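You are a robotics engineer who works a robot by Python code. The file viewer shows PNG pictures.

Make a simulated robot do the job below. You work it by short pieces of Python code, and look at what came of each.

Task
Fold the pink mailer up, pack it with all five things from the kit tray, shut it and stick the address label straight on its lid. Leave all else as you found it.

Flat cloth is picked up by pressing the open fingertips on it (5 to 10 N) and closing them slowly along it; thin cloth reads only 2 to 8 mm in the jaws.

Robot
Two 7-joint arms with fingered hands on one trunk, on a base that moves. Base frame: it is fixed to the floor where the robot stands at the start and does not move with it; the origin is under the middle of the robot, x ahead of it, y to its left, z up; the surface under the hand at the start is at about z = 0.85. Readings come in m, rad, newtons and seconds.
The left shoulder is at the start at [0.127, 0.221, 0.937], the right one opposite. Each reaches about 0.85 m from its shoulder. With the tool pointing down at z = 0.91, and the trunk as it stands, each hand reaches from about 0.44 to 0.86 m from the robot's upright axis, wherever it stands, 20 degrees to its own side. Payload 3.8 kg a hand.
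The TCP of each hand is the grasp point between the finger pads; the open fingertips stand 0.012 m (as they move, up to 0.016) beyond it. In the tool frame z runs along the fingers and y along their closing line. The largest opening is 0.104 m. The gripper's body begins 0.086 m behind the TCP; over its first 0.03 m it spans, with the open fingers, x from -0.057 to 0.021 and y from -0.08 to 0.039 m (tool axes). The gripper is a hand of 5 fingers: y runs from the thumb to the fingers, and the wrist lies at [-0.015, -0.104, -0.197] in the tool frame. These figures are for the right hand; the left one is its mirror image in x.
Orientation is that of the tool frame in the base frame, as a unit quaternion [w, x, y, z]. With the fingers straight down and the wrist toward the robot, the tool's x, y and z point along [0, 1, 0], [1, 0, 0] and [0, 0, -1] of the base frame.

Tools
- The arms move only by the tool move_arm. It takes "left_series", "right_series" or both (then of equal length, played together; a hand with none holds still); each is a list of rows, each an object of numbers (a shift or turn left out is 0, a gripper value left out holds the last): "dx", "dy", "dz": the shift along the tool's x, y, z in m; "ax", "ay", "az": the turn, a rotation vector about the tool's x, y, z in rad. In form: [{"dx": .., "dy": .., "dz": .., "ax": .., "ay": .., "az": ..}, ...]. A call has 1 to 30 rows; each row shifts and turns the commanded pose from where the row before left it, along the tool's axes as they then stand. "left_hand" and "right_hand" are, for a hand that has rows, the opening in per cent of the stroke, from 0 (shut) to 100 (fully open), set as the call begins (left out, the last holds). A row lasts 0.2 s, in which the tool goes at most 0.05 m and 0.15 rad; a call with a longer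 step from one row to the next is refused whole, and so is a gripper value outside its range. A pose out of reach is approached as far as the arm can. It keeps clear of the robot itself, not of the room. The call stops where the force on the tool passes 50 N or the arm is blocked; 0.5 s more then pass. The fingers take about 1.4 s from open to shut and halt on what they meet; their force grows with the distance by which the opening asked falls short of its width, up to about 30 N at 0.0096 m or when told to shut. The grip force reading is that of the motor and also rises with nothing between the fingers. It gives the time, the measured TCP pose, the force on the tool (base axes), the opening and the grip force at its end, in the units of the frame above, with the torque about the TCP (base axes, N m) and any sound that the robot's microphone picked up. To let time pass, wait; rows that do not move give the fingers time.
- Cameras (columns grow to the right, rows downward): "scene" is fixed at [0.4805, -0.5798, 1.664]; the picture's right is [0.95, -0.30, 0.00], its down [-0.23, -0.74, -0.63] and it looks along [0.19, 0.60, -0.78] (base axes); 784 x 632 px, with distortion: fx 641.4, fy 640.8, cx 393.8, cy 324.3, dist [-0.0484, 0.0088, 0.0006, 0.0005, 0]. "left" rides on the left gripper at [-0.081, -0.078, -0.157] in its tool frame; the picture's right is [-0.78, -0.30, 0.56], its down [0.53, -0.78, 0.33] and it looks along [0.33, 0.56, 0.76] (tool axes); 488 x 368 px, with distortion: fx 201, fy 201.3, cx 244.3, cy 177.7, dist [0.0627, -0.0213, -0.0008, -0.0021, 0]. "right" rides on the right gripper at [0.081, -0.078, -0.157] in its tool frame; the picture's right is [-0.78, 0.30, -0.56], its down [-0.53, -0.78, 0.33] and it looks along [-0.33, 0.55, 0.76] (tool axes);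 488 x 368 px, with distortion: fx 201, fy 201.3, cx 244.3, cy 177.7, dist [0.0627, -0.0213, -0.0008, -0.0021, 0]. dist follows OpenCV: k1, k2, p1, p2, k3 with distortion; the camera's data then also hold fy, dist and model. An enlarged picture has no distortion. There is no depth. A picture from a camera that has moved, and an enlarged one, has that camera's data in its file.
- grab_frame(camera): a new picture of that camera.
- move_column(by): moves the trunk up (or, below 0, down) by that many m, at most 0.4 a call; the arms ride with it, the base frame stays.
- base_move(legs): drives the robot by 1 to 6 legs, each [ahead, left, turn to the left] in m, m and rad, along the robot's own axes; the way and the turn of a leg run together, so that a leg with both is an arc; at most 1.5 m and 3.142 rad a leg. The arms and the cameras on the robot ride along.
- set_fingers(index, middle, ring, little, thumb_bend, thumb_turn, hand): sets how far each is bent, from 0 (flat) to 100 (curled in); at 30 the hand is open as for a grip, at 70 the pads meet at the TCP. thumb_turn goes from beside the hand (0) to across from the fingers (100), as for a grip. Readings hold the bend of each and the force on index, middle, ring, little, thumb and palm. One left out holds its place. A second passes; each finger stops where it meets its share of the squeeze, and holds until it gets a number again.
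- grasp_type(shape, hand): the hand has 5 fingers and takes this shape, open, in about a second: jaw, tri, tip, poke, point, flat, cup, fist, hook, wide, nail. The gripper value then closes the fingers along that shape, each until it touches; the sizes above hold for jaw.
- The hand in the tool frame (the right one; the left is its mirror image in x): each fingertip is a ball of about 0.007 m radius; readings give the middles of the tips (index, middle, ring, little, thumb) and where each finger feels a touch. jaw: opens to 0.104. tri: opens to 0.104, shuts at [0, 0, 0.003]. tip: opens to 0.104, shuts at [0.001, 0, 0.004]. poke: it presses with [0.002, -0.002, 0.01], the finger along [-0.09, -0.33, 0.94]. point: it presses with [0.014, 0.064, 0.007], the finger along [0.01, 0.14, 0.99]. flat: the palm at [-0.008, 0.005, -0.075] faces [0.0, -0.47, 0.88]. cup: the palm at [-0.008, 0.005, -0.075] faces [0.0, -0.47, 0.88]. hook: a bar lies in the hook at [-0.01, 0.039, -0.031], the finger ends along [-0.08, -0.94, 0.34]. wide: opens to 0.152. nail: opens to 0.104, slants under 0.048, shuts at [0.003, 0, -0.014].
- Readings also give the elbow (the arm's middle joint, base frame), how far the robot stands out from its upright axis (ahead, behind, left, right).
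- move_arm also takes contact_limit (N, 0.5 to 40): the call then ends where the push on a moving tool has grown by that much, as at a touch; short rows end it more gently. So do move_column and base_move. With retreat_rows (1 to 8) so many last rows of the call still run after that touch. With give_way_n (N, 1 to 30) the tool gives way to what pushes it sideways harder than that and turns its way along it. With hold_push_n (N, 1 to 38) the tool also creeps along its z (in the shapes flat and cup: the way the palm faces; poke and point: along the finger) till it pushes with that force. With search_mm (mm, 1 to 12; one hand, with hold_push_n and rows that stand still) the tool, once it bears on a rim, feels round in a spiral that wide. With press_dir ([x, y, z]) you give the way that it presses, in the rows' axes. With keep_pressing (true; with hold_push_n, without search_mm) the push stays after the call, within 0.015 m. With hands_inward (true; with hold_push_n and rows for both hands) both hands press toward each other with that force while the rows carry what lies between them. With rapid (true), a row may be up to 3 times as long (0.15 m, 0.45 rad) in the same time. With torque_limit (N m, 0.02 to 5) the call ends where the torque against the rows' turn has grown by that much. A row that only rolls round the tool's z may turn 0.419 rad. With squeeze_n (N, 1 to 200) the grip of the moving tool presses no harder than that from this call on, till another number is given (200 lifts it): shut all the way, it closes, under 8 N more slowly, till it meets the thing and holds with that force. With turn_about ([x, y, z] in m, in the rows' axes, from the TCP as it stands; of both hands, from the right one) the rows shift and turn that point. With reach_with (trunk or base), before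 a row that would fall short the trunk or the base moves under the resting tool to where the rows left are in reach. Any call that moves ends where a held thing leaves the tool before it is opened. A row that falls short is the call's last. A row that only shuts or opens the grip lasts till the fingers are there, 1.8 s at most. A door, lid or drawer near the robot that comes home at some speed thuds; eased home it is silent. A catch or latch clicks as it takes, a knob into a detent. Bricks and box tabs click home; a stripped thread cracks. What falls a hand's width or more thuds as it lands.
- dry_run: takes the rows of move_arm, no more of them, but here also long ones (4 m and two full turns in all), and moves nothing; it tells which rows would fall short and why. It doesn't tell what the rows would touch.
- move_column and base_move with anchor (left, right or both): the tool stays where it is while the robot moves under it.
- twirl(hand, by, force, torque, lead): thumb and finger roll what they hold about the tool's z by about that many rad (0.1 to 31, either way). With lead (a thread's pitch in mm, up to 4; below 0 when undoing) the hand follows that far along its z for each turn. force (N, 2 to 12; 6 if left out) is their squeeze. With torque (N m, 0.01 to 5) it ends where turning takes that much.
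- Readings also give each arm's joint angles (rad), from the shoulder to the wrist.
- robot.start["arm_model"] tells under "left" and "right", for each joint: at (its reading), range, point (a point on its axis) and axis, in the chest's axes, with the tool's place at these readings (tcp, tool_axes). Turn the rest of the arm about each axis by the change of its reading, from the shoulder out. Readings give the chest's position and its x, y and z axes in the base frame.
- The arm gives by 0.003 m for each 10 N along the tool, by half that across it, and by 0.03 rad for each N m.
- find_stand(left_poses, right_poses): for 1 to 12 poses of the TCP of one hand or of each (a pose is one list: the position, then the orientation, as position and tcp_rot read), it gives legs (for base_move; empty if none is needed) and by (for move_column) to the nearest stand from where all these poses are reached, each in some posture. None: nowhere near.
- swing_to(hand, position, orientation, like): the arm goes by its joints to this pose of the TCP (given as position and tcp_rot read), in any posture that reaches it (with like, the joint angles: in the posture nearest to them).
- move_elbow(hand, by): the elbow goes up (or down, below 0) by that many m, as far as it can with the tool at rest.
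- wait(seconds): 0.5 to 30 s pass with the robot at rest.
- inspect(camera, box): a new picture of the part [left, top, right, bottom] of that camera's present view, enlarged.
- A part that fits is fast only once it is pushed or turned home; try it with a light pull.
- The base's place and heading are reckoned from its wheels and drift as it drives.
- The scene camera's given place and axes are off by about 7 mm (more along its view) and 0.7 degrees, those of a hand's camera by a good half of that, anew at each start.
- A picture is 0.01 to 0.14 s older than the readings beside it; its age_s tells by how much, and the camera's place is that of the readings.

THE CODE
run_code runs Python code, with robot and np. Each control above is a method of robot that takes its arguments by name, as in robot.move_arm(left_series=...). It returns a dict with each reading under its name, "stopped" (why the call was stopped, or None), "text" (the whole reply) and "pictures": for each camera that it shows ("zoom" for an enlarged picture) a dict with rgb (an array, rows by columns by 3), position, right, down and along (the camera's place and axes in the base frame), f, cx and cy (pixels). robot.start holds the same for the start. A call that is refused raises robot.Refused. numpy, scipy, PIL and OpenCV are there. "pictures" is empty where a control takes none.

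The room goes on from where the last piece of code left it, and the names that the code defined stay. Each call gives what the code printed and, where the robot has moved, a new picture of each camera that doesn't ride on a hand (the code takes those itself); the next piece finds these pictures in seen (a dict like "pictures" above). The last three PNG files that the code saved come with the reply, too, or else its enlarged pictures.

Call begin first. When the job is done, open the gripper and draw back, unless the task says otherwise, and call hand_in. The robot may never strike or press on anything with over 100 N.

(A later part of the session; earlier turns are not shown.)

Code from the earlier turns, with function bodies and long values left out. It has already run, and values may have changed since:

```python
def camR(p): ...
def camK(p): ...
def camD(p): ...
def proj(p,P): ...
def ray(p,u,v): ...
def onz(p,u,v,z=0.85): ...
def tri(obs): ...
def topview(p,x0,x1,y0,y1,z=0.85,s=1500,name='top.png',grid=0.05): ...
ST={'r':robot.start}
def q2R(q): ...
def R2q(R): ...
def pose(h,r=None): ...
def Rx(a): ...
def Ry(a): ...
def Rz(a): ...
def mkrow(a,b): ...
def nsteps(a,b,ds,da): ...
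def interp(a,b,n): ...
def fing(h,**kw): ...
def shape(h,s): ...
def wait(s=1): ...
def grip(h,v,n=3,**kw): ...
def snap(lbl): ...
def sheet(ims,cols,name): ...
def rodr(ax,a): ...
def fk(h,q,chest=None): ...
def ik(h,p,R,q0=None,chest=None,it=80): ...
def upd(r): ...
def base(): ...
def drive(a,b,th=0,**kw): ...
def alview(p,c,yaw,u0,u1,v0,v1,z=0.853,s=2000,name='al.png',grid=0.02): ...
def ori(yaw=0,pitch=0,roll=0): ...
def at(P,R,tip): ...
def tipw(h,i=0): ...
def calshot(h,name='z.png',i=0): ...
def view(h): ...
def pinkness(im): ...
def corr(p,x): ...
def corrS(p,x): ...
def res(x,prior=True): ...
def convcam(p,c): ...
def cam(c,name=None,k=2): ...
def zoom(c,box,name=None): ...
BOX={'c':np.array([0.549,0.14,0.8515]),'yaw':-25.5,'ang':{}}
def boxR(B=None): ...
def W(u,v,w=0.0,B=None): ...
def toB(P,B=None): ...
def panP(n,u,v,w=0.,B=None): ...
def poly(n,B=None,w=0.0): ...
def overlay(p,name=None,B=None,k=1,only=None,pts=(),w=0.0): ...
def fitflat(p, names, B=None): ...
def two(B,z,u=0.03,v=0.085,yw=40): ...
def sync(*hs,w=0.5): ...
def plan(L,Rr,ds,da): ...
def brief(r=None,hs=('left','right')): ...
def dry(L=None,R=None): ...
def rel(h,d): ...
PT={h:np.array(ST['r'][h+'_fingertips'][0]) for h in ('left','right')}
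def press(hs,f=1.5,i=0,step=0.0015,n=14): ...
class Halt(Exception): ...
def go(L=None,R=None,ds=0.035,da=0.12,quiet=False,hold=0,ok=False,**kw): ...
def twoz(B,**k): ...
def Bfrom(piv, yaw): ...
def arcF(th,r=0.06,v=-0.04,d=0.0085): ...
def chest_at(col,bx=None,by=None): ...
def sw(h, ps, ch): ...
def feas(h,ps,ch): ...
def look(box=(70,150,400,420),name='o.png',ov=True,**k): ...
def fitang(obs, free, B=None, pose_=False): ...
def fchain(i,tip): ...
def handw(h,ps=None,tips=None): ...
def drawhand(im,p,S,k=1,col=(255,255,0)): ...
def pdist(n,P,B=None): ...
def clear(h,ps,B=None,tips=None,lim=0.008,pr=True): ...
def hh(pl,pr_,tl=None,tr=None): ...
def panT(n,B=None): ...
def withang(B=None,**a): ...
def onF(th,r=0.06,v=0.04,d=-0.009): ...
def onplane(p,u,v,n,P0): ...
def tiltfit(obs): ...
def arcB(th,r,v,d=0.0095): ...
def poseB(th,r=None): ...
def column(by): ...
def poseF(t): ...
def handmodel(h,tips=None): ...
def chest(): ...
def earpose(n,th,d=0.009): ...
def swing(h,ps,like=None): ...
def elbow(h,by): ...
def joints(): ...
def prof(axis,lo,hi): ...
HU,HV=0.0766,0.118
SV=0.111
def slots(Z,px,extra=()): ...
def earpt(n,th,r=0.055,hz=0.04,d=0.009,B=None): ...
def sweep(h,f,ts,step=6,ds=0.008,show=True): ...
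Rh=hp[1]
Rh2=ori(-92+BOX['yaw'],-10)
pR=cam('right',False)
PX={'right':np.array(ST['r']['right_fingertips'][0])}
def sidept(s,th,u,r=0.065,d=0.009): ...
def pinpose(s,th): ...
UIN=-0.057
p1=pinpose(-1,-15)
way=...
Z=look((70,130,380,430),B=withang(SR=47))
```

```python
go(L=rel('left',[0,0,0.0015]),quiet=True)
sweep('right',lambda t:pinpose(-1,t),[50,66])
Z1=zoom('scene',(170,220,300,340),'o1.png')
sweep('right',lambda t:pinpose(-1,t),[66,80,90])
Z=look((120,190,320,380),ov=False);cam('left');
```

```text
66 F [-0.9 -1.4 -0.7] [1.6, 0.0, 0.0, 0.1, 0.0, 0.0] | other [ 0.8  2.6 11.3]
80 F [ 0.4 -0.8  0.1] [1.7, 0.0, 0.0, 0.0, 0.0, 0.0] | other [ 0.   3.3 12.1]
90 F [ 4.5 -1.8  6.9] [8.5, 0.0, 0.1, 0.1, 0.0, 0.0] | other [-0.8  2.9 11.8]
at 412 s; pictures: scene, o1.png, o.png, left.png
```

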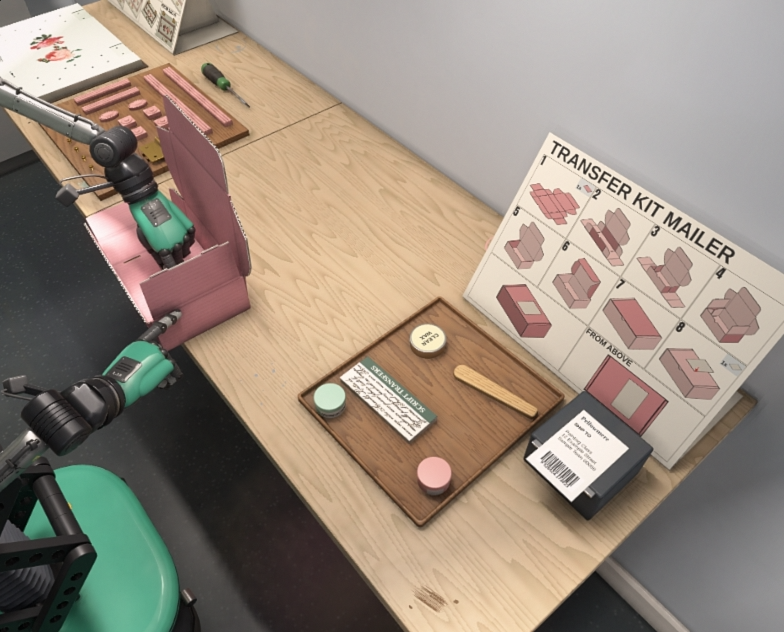

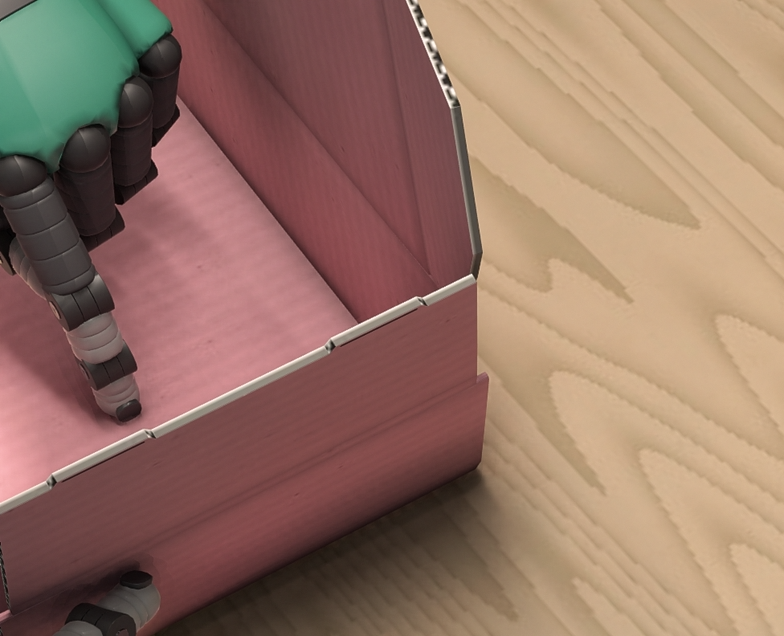

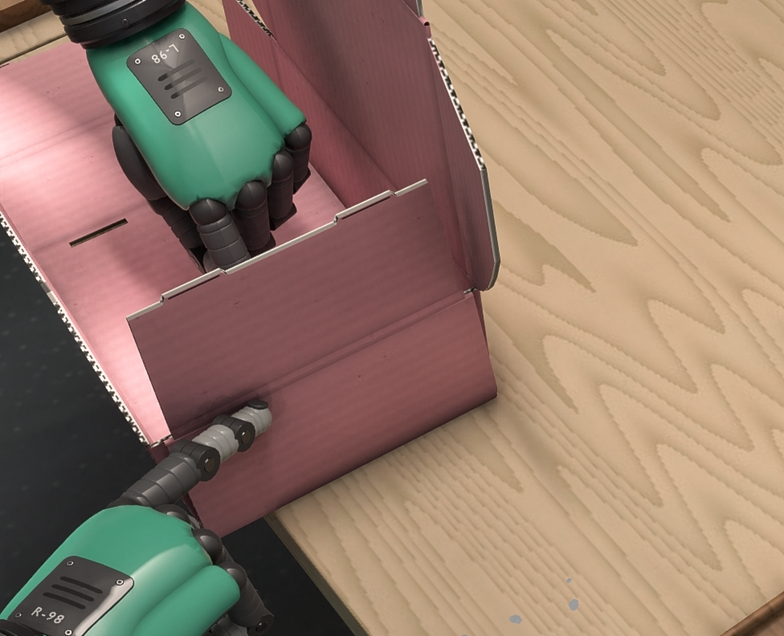

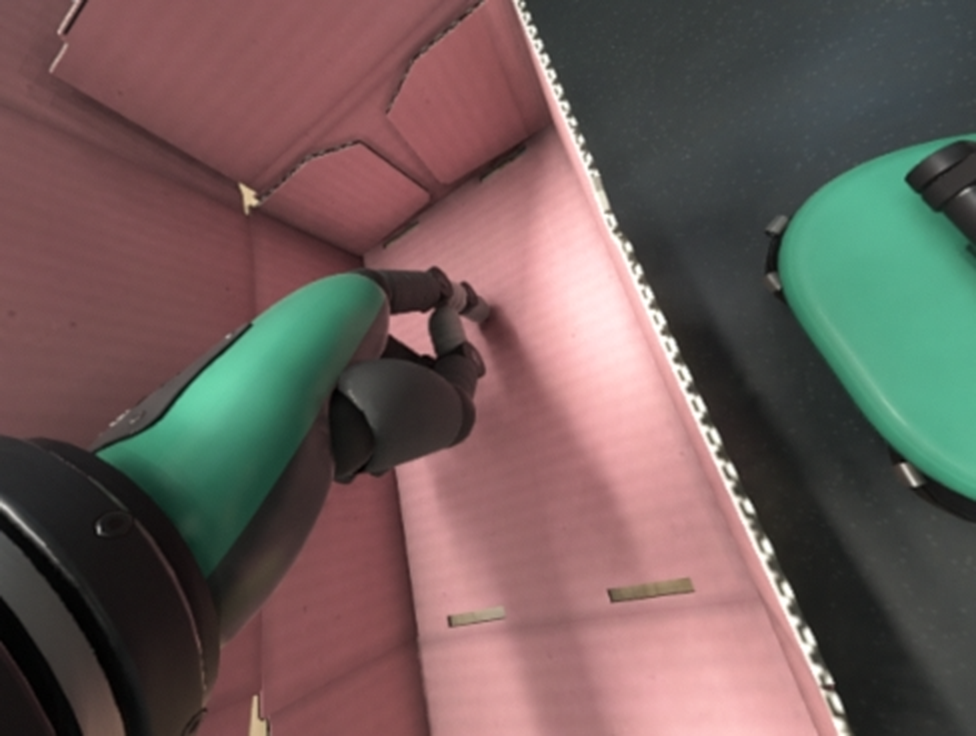

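```python
wait(0.5);brief();print([l for l in ST['raw']['text'].split('\n') if 'touch' in l or 'feel' in l])
sweep('right',lambda t:pinpose(-1,t),[90,85,78,65,50,38])
Z=look((120,190,320,380),ov=False);pL=cam('left');
```

```text
L tip [0.4081 0.0745 0.8581] err [-0.1 -0.5  4.4] 0.027 F [-0.   4.  12.1] gap 0.0279 ff [12.1, 0.0, 0.0, 0.0, 0.1, 0.1]
R tip [ 0.3673 -0.0201  0.9234] err [ 2.2 -0.4  4.6] 0.034 F [ 5.8 -3.8  7.4] gap 0.0465 ff [12.7, 0.0, 0.1, 0.1, 0.0, 0.0]
['left_touch: [[-0.0134, 0.0692, 0.0052], -, -, -, -]', 'right_touch: [[0.0177, 0.1047, -0.0263], -, -, -, -]']
85 F [ 3.  -2.1  8.6] [12.4, 0.0, 0.0, 0.0, 0.0, 0.0] | other [-0.4  3.1 11.1]
78 F [-1.9 -1.5  9.1] [10.6, 0.1, 0.1, 0.1, 0.1, 0.0] | other [-0.4  3.  10.3]
65 F [-3.5 -3.8  9.4] [10.9, 0.1, 0.1, 0.0, 0.0, 0.0] | other [ 1.   3.7 11. ]
50 F [-0.2 -0.  -0.8] [0.0, 0.1, 0.1, 0.0, 0.1, 0.0] | other [-1.7  2.6 11.6]
38 F [-0.2  1.1 -0.1] [0.0, 0.1, 0.1, 0.0, 0.0, 0.0] | other [-1.1  3.2 11.2]
at 419 s; pictures: scene, o.png, left.png
```

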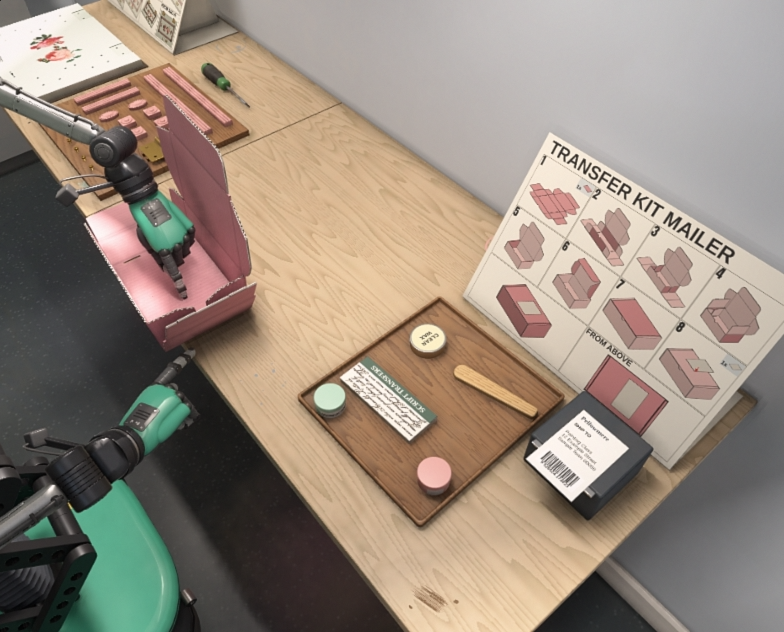

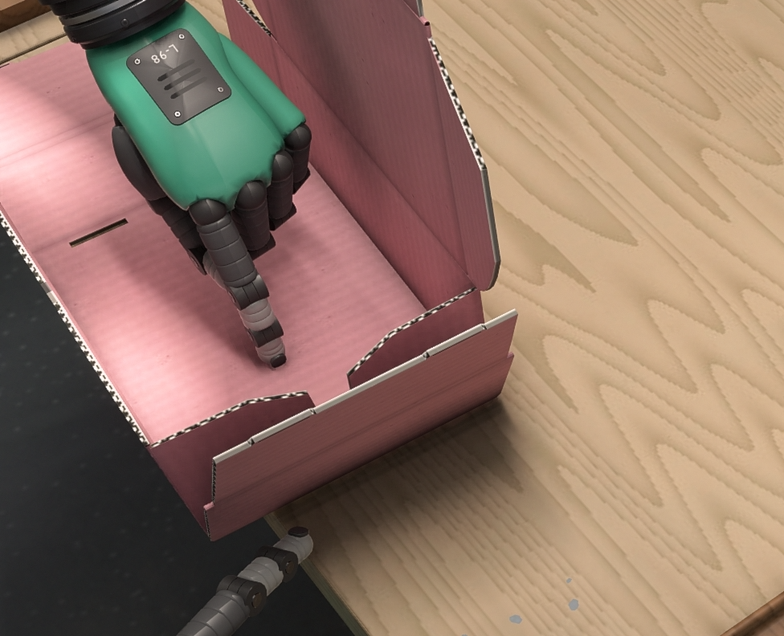

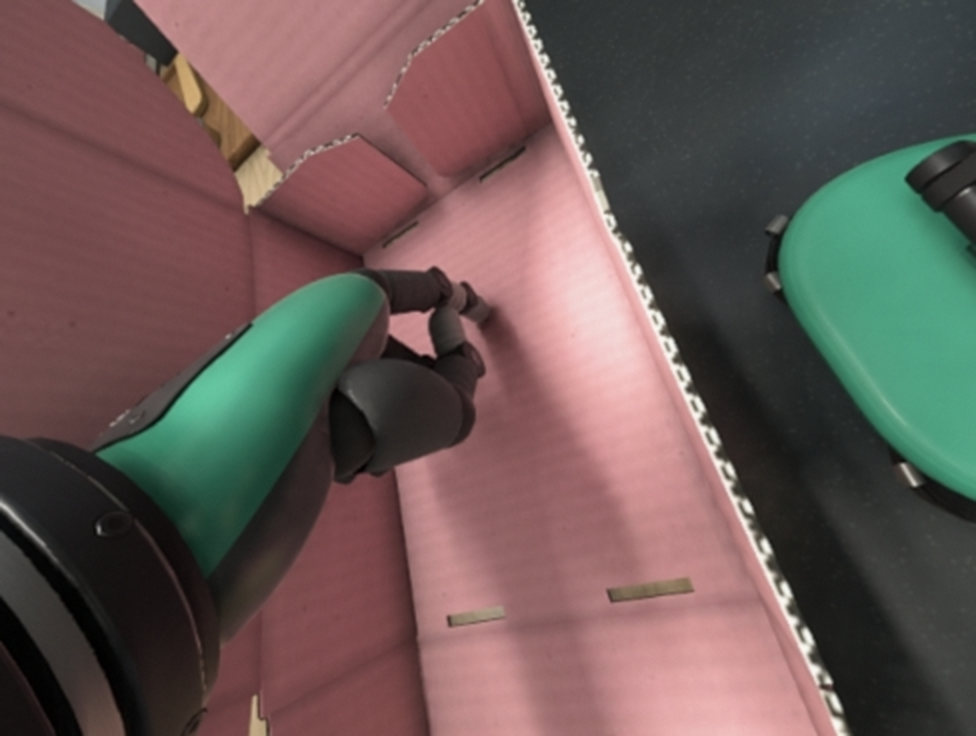

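```python
BOX['ang'].update(SR=57)
fitang([(Z,'IR',(0.0712,-0.274),(516,311)),(Z,'IR',(-0.0712,-0.274),(215,461)),(Z,'SR',(-0.078,-0.1935),(207,505)),(Z,'SR',(0.078,-0.1935),(513,353))],['SR','TR'])
go(R=[rel('right',[-0.03,-0.04,0.0]),at([0.34,-0.19,0.97],ori(55,15),PX['right']),(np.array([0.40,-0.24,1.03]),ori(80,10))],ds=0.025,quiet=True)
shape('right','jaw');sync('right',w=1)
JT={}
for g in (100,80,60,40,20,8):
    grip('right',g,3);wait(0.5); JT[g]=np.array(ST['r']['right_fingertips']); print(g,ST['r']['right_finger_gap'],JT[g][[0,1,2,3,4]].tolist())
grip('right',100,6);joints()
```

```text
{'SR': np.float64(59.1), 'TR': np.float64(0.1)} [] res [-4.9  4.1 -9.1  4.1 -9.7  5.8 -6.4  3.4]
100 0.0967 [[0.0065, 0.0588, 0.0032], [-0.0102, 0.059, 0.0039], [-0.0279, 0.0584, 0.0], [-0.0419, 0.0536, -0.0168], [0.0, -0.0595, 0.0023]]
80 0.0822 [[0.006, 0.0489, 0.0038], [-0.011, 0.0496, 0.0051], [-0.028, 0.0494, -0.0003], [-0.0419, 0.0482, -0.0159], [0.0005, -0.0508, 0.0029]]
60 0.0617 [[0.0067, 0.0387, 0.0038], [-0.0111, 0.0383, 0.0037], [-0.0277, 0.0393, 0.0001], [-0.043, 0.0414, -0.0116], [0.0, -0.0388, 0.0024]]
40 0.0422 [[0.006, 0.0285, 0.0042], [-0.0109, 0.0283, 0.004], [-0.0269, 0.0292, 0.0013], [-0.0427, 0.0314, -0.0118], [0.0002, -0.0291, 0.0029]]
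20 0.0207 [[0.0056, 0.0179, 0.0042], [-0.0112, 0.0185, 0.0033], [-0.0268, 0.0179, 0.0016], [-0.0436, 0.0202, -0.0123], [-0.0002, -0.0189, 0.0032]]
8 0.0084 [[0.0063, 0.0104, 0.0047], [-0.011, 0.0116, 0.0032], [-0.0276, 0.0122, -0.0004], [-0.043, 0.0144, -0.0116], [-0.0002, -0.0122, 0.0036]]
left [1.583, 0.513, -1.958, 1.426, 1.951, -0.754, -0.744] [0.2117 0.4325 1.206 ]
right [0.681, 0.998, -0.281, 1.452, 1.829, -1.62, -1.173] [ 0.0735 -0.3729  1.1148]
at 443 s; pictures: scene
```

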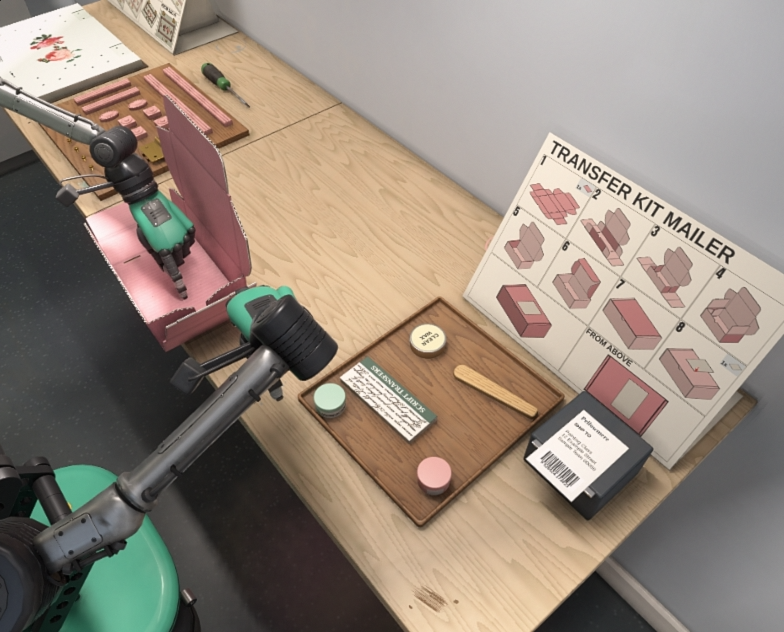

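```python
fitang([(Z,'base',(-0.0405,SV),(99,232)),(pL,'base',(0.0405,-SV),(400/2,235/2)),(pL,'base',(-0.0405,-SV),(503/2,163/2)),(Z,'IR',(0.0712,-0.274),(516,311)),(Z,'IR',(-0.0712,-0.274),(215,461)),(Z,'SR',(-0.078,-0.1935),(207,505)),(Z,'SR',(0.078,-0.1935),(513,353)),(Z,'SR',(-0.078,-HV),(212,539)),(Z,'SR',(0.078,-HV),(497,397))],['SR'],pose_=True)
Rh=ori(-80+BOX['yaw'],-10)
go(L=[rel('left',[0,0,0.02]),at(W(0.0,0.035,0.025),Rh,PT['left']),at(W(0.0,0.035,0.011),Rh,PT['left'])],ds=0.012,quiet=True);press(['left'],10,step=0.002)
def jtips(g):
    ks=sorted(JT); A=np.array([JT[k] for k in ks]); return np.array([[np.interp(g,ks,A[:,i,j]) for j in range(3)] for i in range(5)])
def rollB(s,x):
    n='L' if s>0 else 'R'
    return withang(**{'S'+n:min(90,90+x),'T'+n:max(0,x)/2,'I'+n:max(0,x)/2})
def roll(s,x,UF=0.003):
    # x<0: side wall still rising; x>0: fold of the inner panel
    n='L' if s>0 else 'R'; B=rollB(s,x)
    r=np.interp(x,[0,110,180],[0.055,0.056,0.05]); P=toB(panP('I'+n,UF,s*(0.2+r),-0.009,B)); 
    tv=np.interp(x,[-40,45,75,90,180],[0.30,0.20,0.14,0.129,0.1265]); tz=np.interp(x,[-40,0,45,75,90,120,150,180],[0.07,0.075,0.08,0.058,0.05,0.04,0.034,0.028])
    dv=tv-abs(P[1]); dz=P[2]-tz; D=np.hypot(dv,dz); pit=np.degrees(np.arctan2(dz,dv))
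    if x<=45: pit=np.interp(x,[-40,0,45],[25,28,24]); D=0.118
    g=float(np.clip((D-0.0165)/0.00102,0,100)); tp=jtips(g).copy()
    if s>0: tp[:,0]*=-1
    return at(W(*P),ori(BOX['yaw']-s*90,pit),tp[1]),g,tp,B
for x in (-45,-30,0,25,45,60,75,90,105,120,135,150,165,180):
    ps,g,tp,B=roll(-1,x); print(x,round(g),toB(ps[0]+ps[1]@tp[4]),sw('right',[ps],chest()),hh(pose('left'),ps,tr=tp),end=' ');clear('right',ps,B,tp,lim=0.008)
dry(R=[roll(-1,x)[0] for x in (-45,0,45,90,120,150,180)])
```

```text
{'SR': np.float64(59.5)} [ 0.4131  0.1046 -2.2788] res [ 1.8  2.4  0.4  0.2 -0.2  1.3  1.9 -0.8 -1.  -0.6 -1.9  2.8  0.2 -0.  -1.7  0.5  1.1 -4. ]
L tip [0.4138 0.1383 0.8583] err [-0.4 -0.6  6.1] 0.028 F [-0.6  2.8 12. ] gap 0.028 ff [12.7, 0.1, 0.0, 0.0, 0.1, 0.0]
-45 100 [-0.0072 -0.3289  0.0421] [0.5323] (0.245, 'ix1', 'md3') r ['IR:md3 -9']
-30 100 [-0.0072 -0.3013  0.0643] [0.5168] (0.223, 'ix1', 'md3') r ['IR:md2 -10']
0 100 [-0.0072 -0.232   0.083 ] [0.4952] (0.169, 'ix1', 'md3') r ['IR:md3 0']
25 100 [-0.0072 -0.2084  0.0858] [0.4873] (0.146, 'ix1', 'md3') r ['IR:md3 0']
45 100 [-0.0072 -0.1912  0.0805] [0.4845] (0.125, 'ix1', 'md3') r ['IR:md3 1']
60 91 [-0.0078 -0.1717  0.0702] [0.4875] (0.11, 'ix1', 'md3') r ['IR:md3 0']
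75 72 [-0.0083 -0.1419  0.059 ] [0.4956] (0.096, 'ix1', 'md3') r ['IR:md3 0']
90 64 [-0.0082 -0.1296  0.0513] [0.4967] (0.086, 'ix1', 'md3') r ['eFR:th3 2', 'SR:th3 3', 'IR:md3 1']
105 60 [-0.0081 -0.1285  0.0464] [0.4919] (0.076, 'ix1', 'md2') r ['eFR:th3 1', 'eBR:th3 7', 'SR:th3 2', 'IR:md3 1']
120 53 [-0.0081 -0.1282  0.0413] [0.4894] (0.071, 'ix1', 'md2') r ['eFR:th3 1', 'eBR:th3 7', 'SR:th3 2', 'IR:md3 1']
135 44 [-0.0081 -0.1279  0.0381] [0.487] (0.072, 'ix1', 'md2') r ['eFR:th3 1', 'eBR:th3 7', 'SR:th3 1', 'IR:md3 1']
150 33 [-0.0081 -0.1276  0.0347] [0.4859] (0.072, 'ix1', 'md1') r ['eFR:th3 0', 'eBR:th3 6', 'SR:th3 1', 'IR:ix3 0']
165 20 [-0.008  -0.1274  0.0311] [0.4857] (0.076, 'ix2', 'md1') r ['eFR:th3 0', 'eBR:th3 6', 'SR:th3 1', 'IR:ix3 -0']
180 7 [-0.0078 -0.1262  0.0276] [0.4861] (0.084, 'ix2', 'md1') r ['eFR:th3 -1', 'eBR:th3 5', 'SR:th3 -0', 'IR:ix3 -1']
every row is in reach
right fingertips at the last pose, as now bent (base frame): [[0.351, 0.192, 0.873], [0.366, 0.199, 0.872], [0.382, 0.207, 0.876], [0.396, 0.21, 0.894], [0.395, 0.086, 0.887]]
at 453 s; pictures: scene
```

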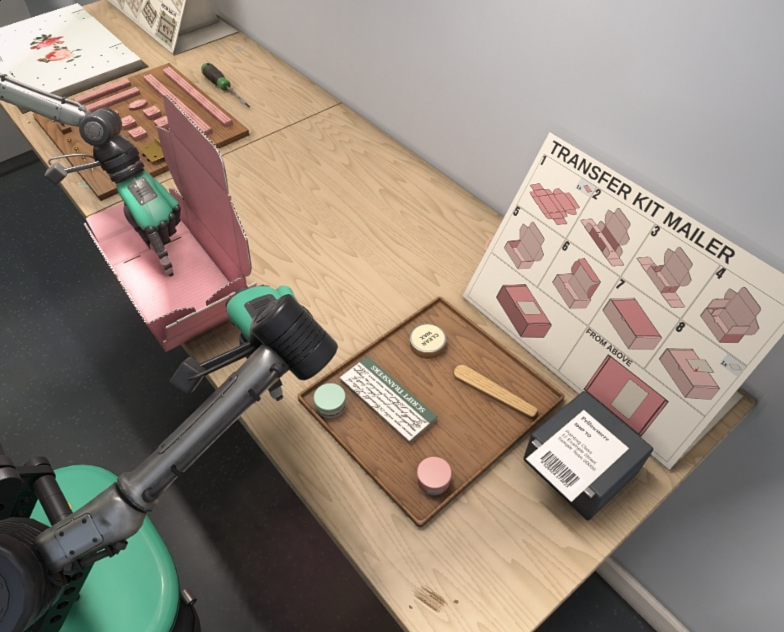

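```python
def rollgo(s,xs,step=8,show=True):
    h='left' if s>0 else 'right'; o='left' if h=='right' else 'right'
    for a,b in zip(xs[:-1],xs[1:]):
        n=max(1,int(round(abs(b-a)/step))); ps=[roll(s,x)[0] for x in np.linspace(a,b,n+1)[1:]]
        r=go(**{h[0].upper():ps},ds=0.006,da=0.05,quiet=True,hold=1,**{h+'_hand':roll(s,b)[1]})
        snd=[l for l in r['text'].split('\n') if 'sound' in l or 'click' in l or 'heard' in l]
        if show: print(b,'F',r[h+'_wrist_force'],'gap',r[h+'_finger_gap'],r[h+'_finger forces'],'| other',r[o+'_wrist_force'],snd)
ps=roll(-1,-43)[0]
go(R=[(ps[0]+[0,-0.015,0.04],ps[1]),(ps[0]+[0,-0.008,0],ps[1])],ds=0.02)
rollgo(-1,[-43,-20,0,25,45])
Z=look((120,190,360,400),ov=False);overlay(cam('left',False),'o2.png',k=2,B=rollB(-1,45));cam('right');
```

```text
R tip [ 0.3905 -0.1222  0.9456] err [-1.1  0.8  0.2] 0.006 F [0.3 0.3 0.4] gap 0.0971 ff [0.0, 0.0, 0.2, 0.1, 0.0, 0.0]
-20 F [ 0.6  0.3 -0.2] gap 0.0957 [0.1, 0.3, 0.0, 0.1, 0.0, 0.1] | other [-0.5  3.2 12.8] []
0 F [-0.5 -0.8  0.4] gap 0.0948 [0.1, 0.6, 0.1, 0.0, 0.0, 0.0] | other [-1.2  2.6 12.9] []
25 F [-0.4 -1.6 -0.3] gap 0.0944 [0.0, 1.7, 0.0, 0.0, 0.0, 0.1] | other [-0.5  3.1 11.8] []
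45 F [-0.6 -1.4  1.1] gap 0.0951 [0.0, 2.1, 0.0, 0.0, 0.1, 0.0] | other [-0.1  3.4 13.4] []
at 469 s; pictures: scene, o.png, o2.png, right.png
```

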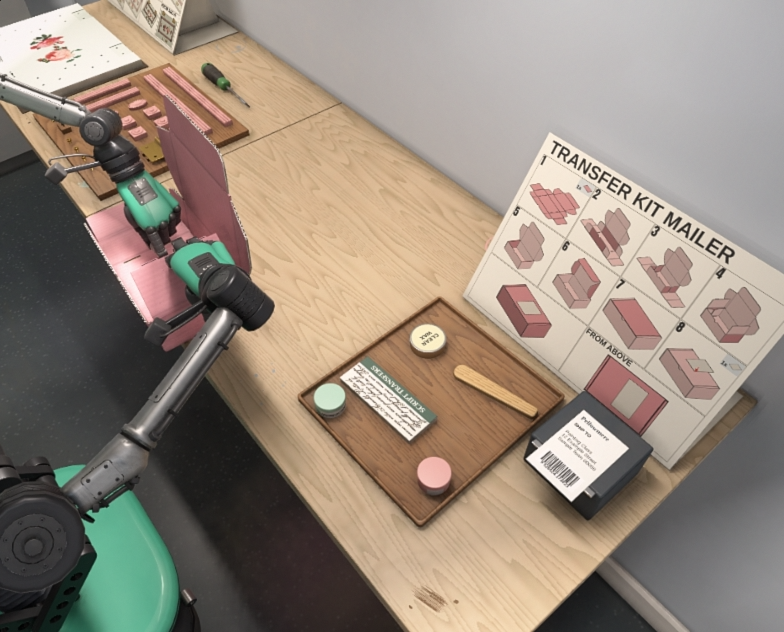

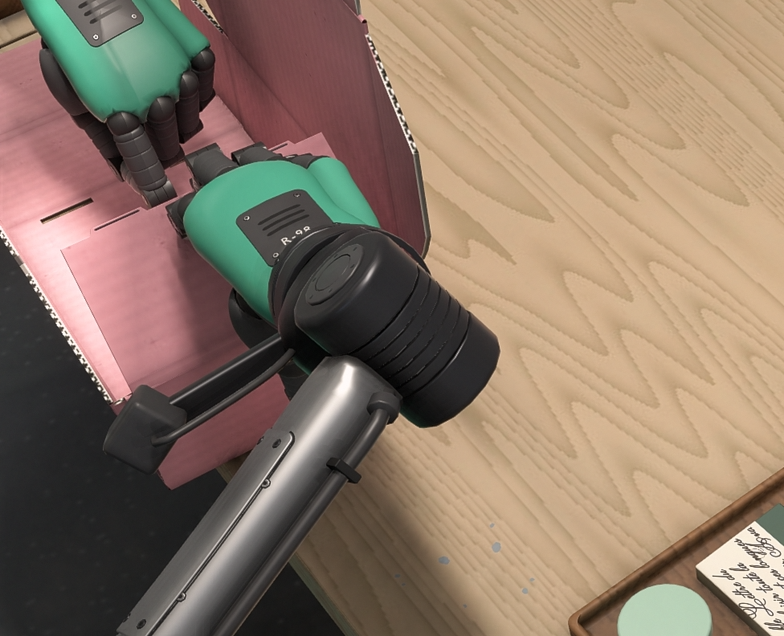

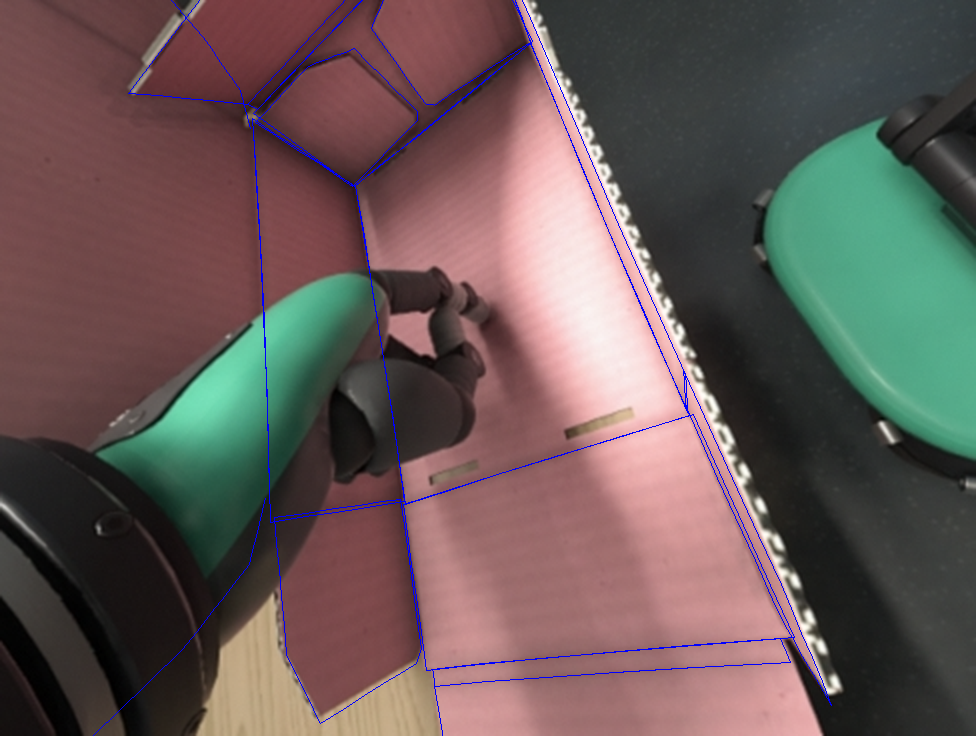

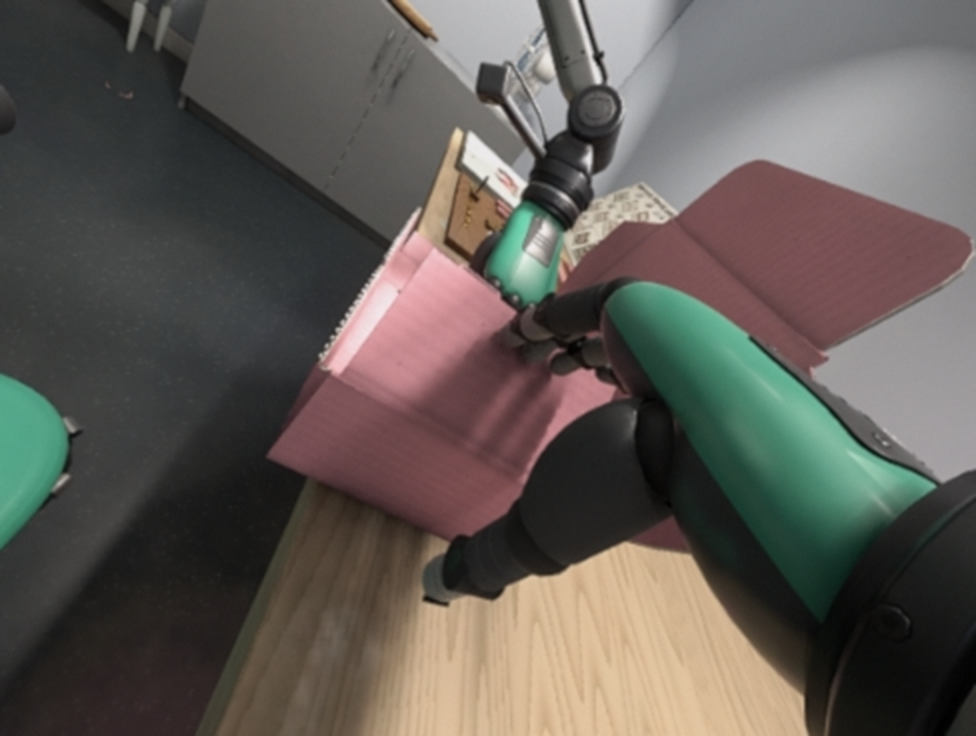

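```python
rollgo(-1,[45,55,63,70,77,85,93,101,110],step=4)
Z=look((120,190,360,400),ov=False);overlay(cam('left',False),'o2.png',k=2,B=rollB(-1,110));cam('right');
```

```text
55 F [-0.2 -1.9  0.7] gap 0.0957 [0.0, 1.4, 0.0, 0.0, 0.1, 0.0] | other [-1.2  2.5 12.6] []
63 F [ 1.2 -1.4  1.1] gap 0.0881 [0.0, 1.6, 0.1, 0.0, 0.0, 0.0] | other [-0.9  3.1 13.8] []
70 F [ 0.6 -0.4  1.5] gap 0.0813 [0.0, 1.4, 0.0, 0.1, 0.0, 0.0] | other [-0.9  3.2 13.1] []
77 F [-0.7 -0.5  0.6] gap 0.0745 [0.1, 1.5, 0.0, 0.0, 0.1, 0.1] | other [-0.8  3.3 12.7] []
85 F [-1.8 -0.7  1.9] gap 0.0681 [0.0, 1.4, 0.0, 0.0, 0.0, 0.0] | other [ 0.1  3.6 11.8] []
93 F [-0.1 -0.9  2.1] gap 0.066 [0.0, 1.7, 0.0, 0.1, 0.1, 0.0] | other [-0.6  3.6 13.7] []
101 F [ 0.4 -0.1  1.9] gap 0.0647 [0.1, 1.5, 0.0, 0.0, 0.1, 0.0] | other [-0.7  3.8 13.1] []
110 F [ 0.6 -1.   2.9] gap 0.0568 [0.7, 1.0, 0.1, 0.0, 2.4, 0.0] | other [-1.  4. 12.] []
at 479 s; pictures: scene, o.png, o2.png, right.png
```

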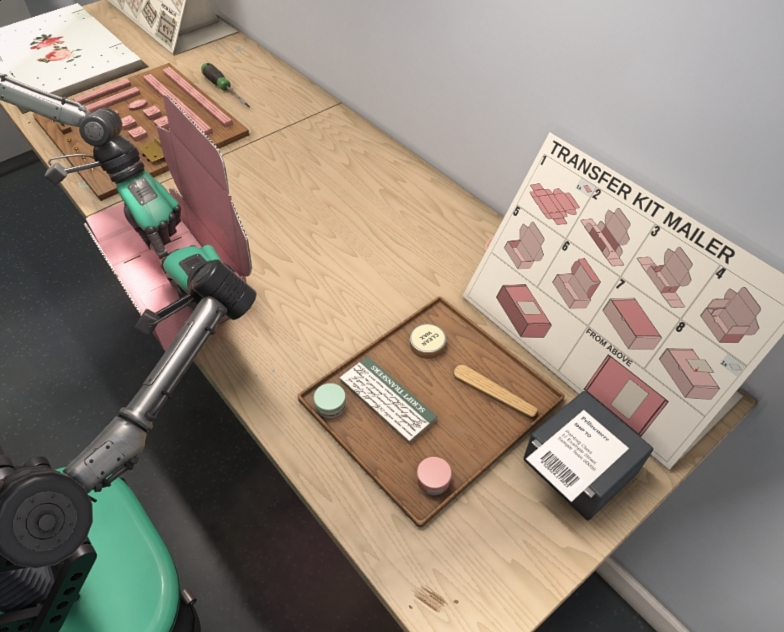

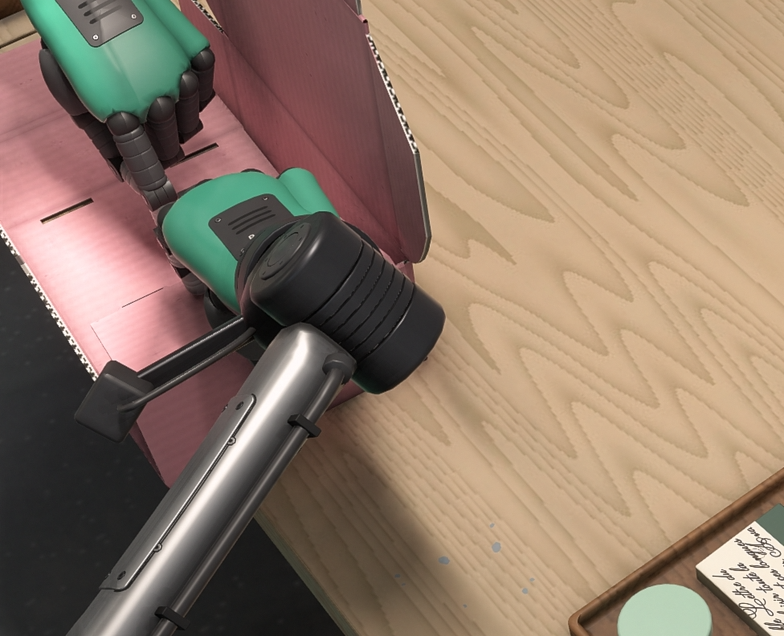

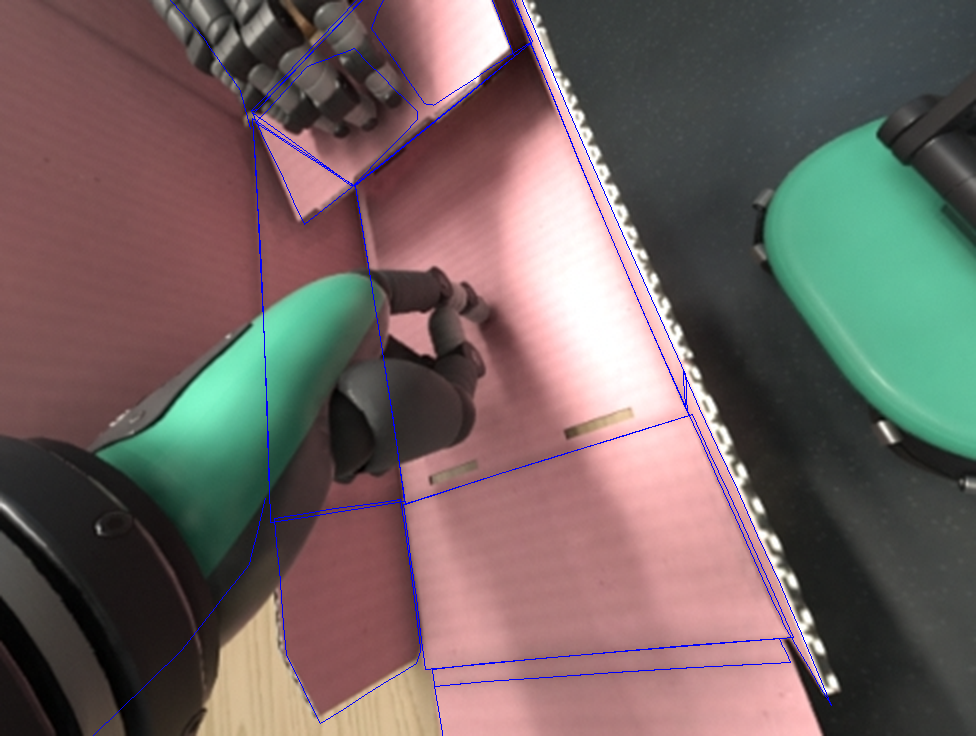

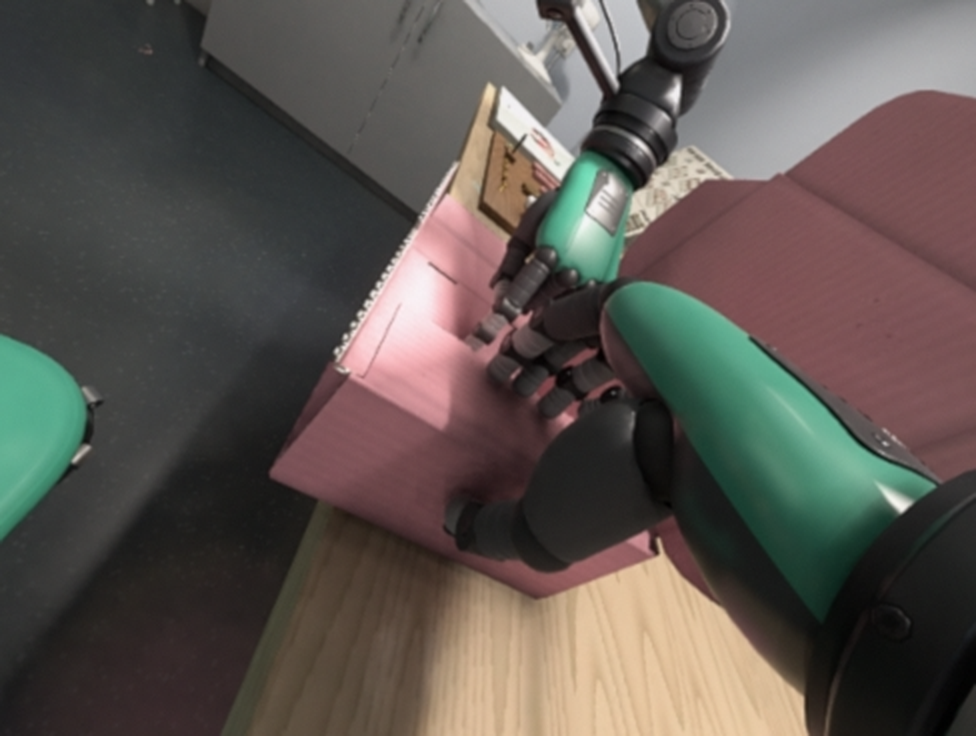

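```python
rollgo(-1,[110,119,128,137,146,155,164],step=4)
overlay(cam('left',False),'o2.png',k=2,B=rollB(-1,164),only=['base','IR']);zoom('left',(110,0,290,135),'o1.png');cam('right');
```

```text
119 F [-0.9 -0.9  2.4] gap 0.0542 [0.7, 1.0, 0.2, 0.0, 1.4, 0.0] | other [ 0.2  3.2 13.3] []
128 F [-1.6 -1.2  3.4] gap 0.0473 [1.0, 0.6, 0.1, 0.0, 3.4, 0.0] | other [-0.7  3.3 12.7] []
137 F [ 0.4 -1.9  3.2] gap 0.0407 [1.0, 0.5, 0.4, 0.1, 3.5, 0.1] | other [-1.7  3.4 12.8] []
146 F [ 0.6 -3.9  4.4] gap 0.0339 [1.2, 0.3, 0.3, 0.0, 4.4, 0.0] | other [-0.5  2.6 12.4] []
155 F [-0.2 -6.6  5.2] gap 0.0276 [1.4, 0.2, 0.0, 0.0, 7.7, 0.0] | other [-0.4  3.  11.8] []
164 F [ 0.7 -3.5  5.6] gap 0.0231 [4.1, 2.0, 1.2, 0.1, 10.1, 0.0] | other [-1.   3.  12.2] []
at 487 s; pictures: scene, o2.png, o1.png, right.png
```

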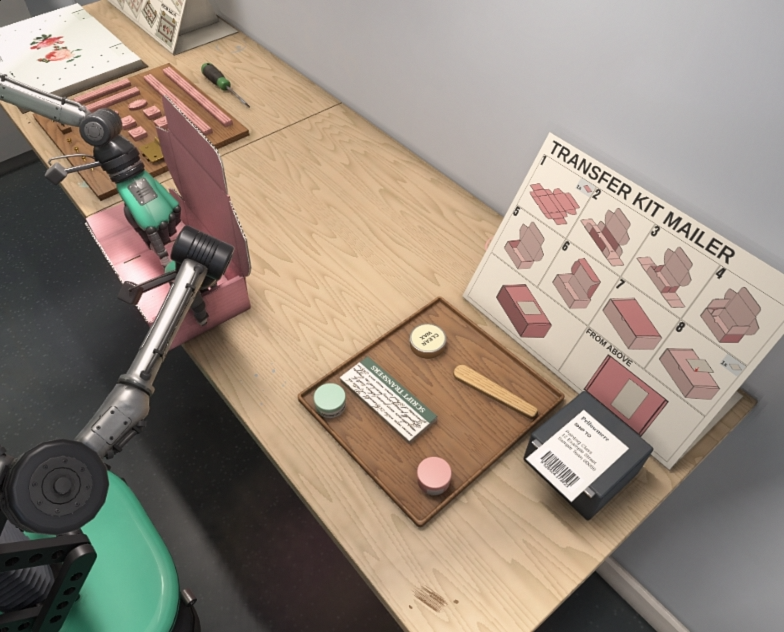

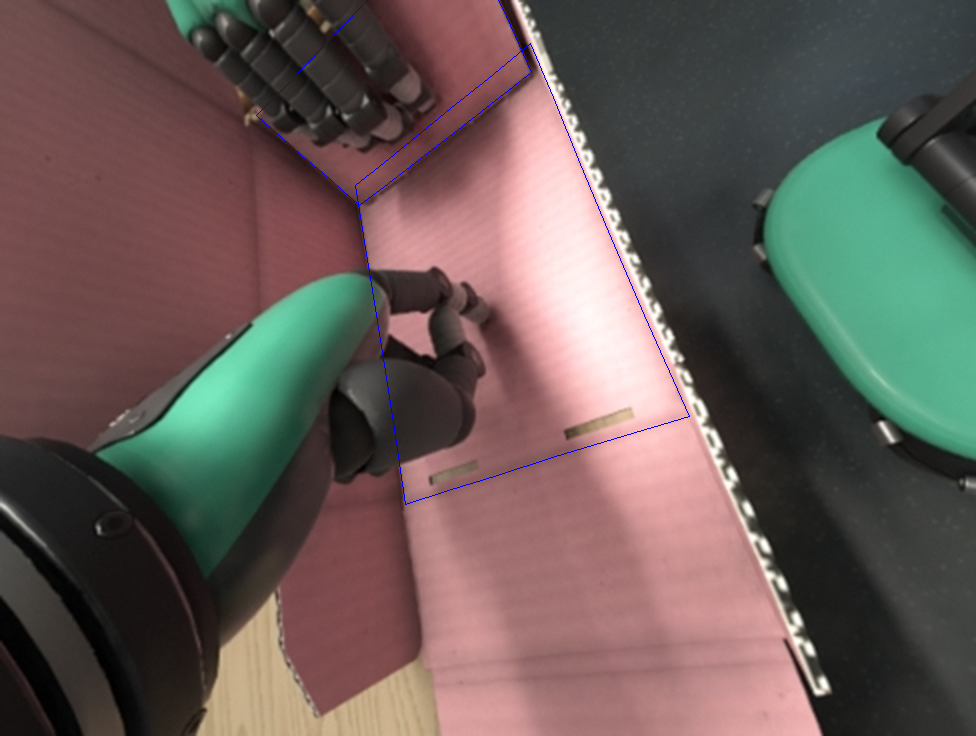

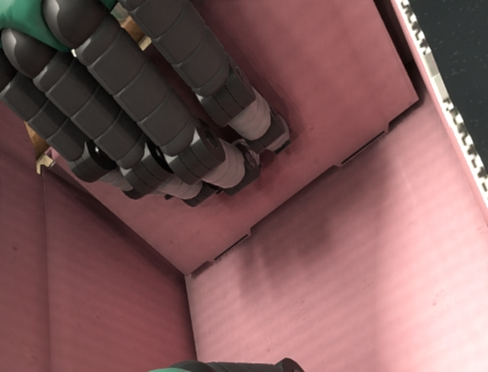

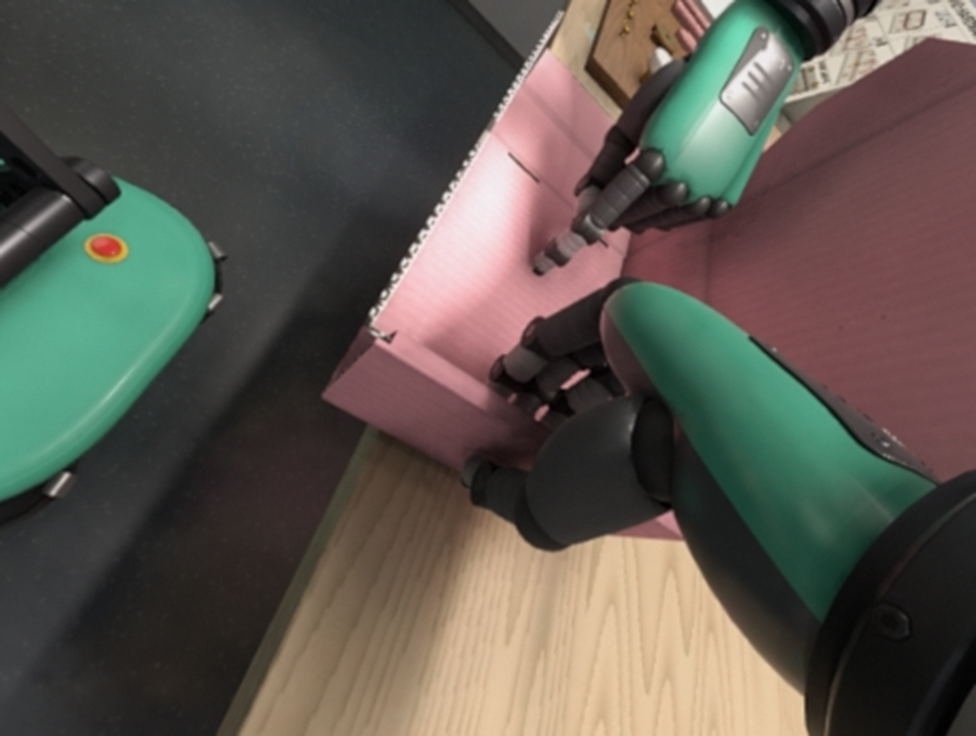

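```python
rollgo(-1,[164,170,176,180],step=3)
print(ST['raw']['text'][-900:])
zoom('left',(110,0,290,135),'o1.png');cam('right');
```

```text
170 F [ 0.5 -0.5  5.9] gap 0.0205 [8.0, 4.1, 2.8, 0.1, 14.4, 0.1] | other [-0.2  4.  12.2] []
176 F [ 0.9 -3.2  6.4] gap 0.0167 [9.8, 4.5, 1.6, 0.1, 17.3, 0.0] | other [ 0.1  3.3 12.8] []
180 F [-1.1 -4.1  5.8] gap 0.0131 [9.9, 5.8, 0.6, 0.1, 20.7, 0.1] | other [-0.9  3.2 13. ] []
1, 0.0, 0.07]
right_finger_gap: 0.0131
right_finger_force: 22.0
right_shape: jaw
right_bend: [70.0, 70.0, 69.0, 69.0, 66.0, 100.0]
right_finger forces: [9.9, 5.8, 0.6, 0.1, 20.7, 0.1]
right_fingertips: [[0.0048, 0.0106, 0.0017], [-0.0109, 0.0112, 0.0011], [-0.0267, 0.011, -0.0017], [-0.0418, 0.0109, -0.0122], [0.0, -0.0092, 0.0013]]
right_touch: [[0.005, 0.0047, 0.0027], [-0.0114, 0.0049, 0.0018], [-0.0269, 0.0045, -0.0014], -, [-0.0001, -0.0044, 0.0009]]
right_joint angles: [0.787, 0.576, -0.791, 1.55, 1.295, -1.389, -0.887]
right_elbow: [0.2303, -0.2026, 1.0564]
right joints allow a turn about the tool's z of: [2.793, -2.269]
trunk travel left (down, up): [-0.306, 0.15]
robot x, y, heading: [-0.1071, 0.0486, 0.391]
stands out: [0.566, 0.391, 0.454, 0.443]
chest position: [-0.1185, 0.045, 1.2353]
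chest axes: [[0.9223, 0.382, -0.0586], [-0.3826, 0.9239, 0.0003], [0.0542, 0.0221, 0.9983]]
at 490 s; pictures: scene, o1.png, right.png
```

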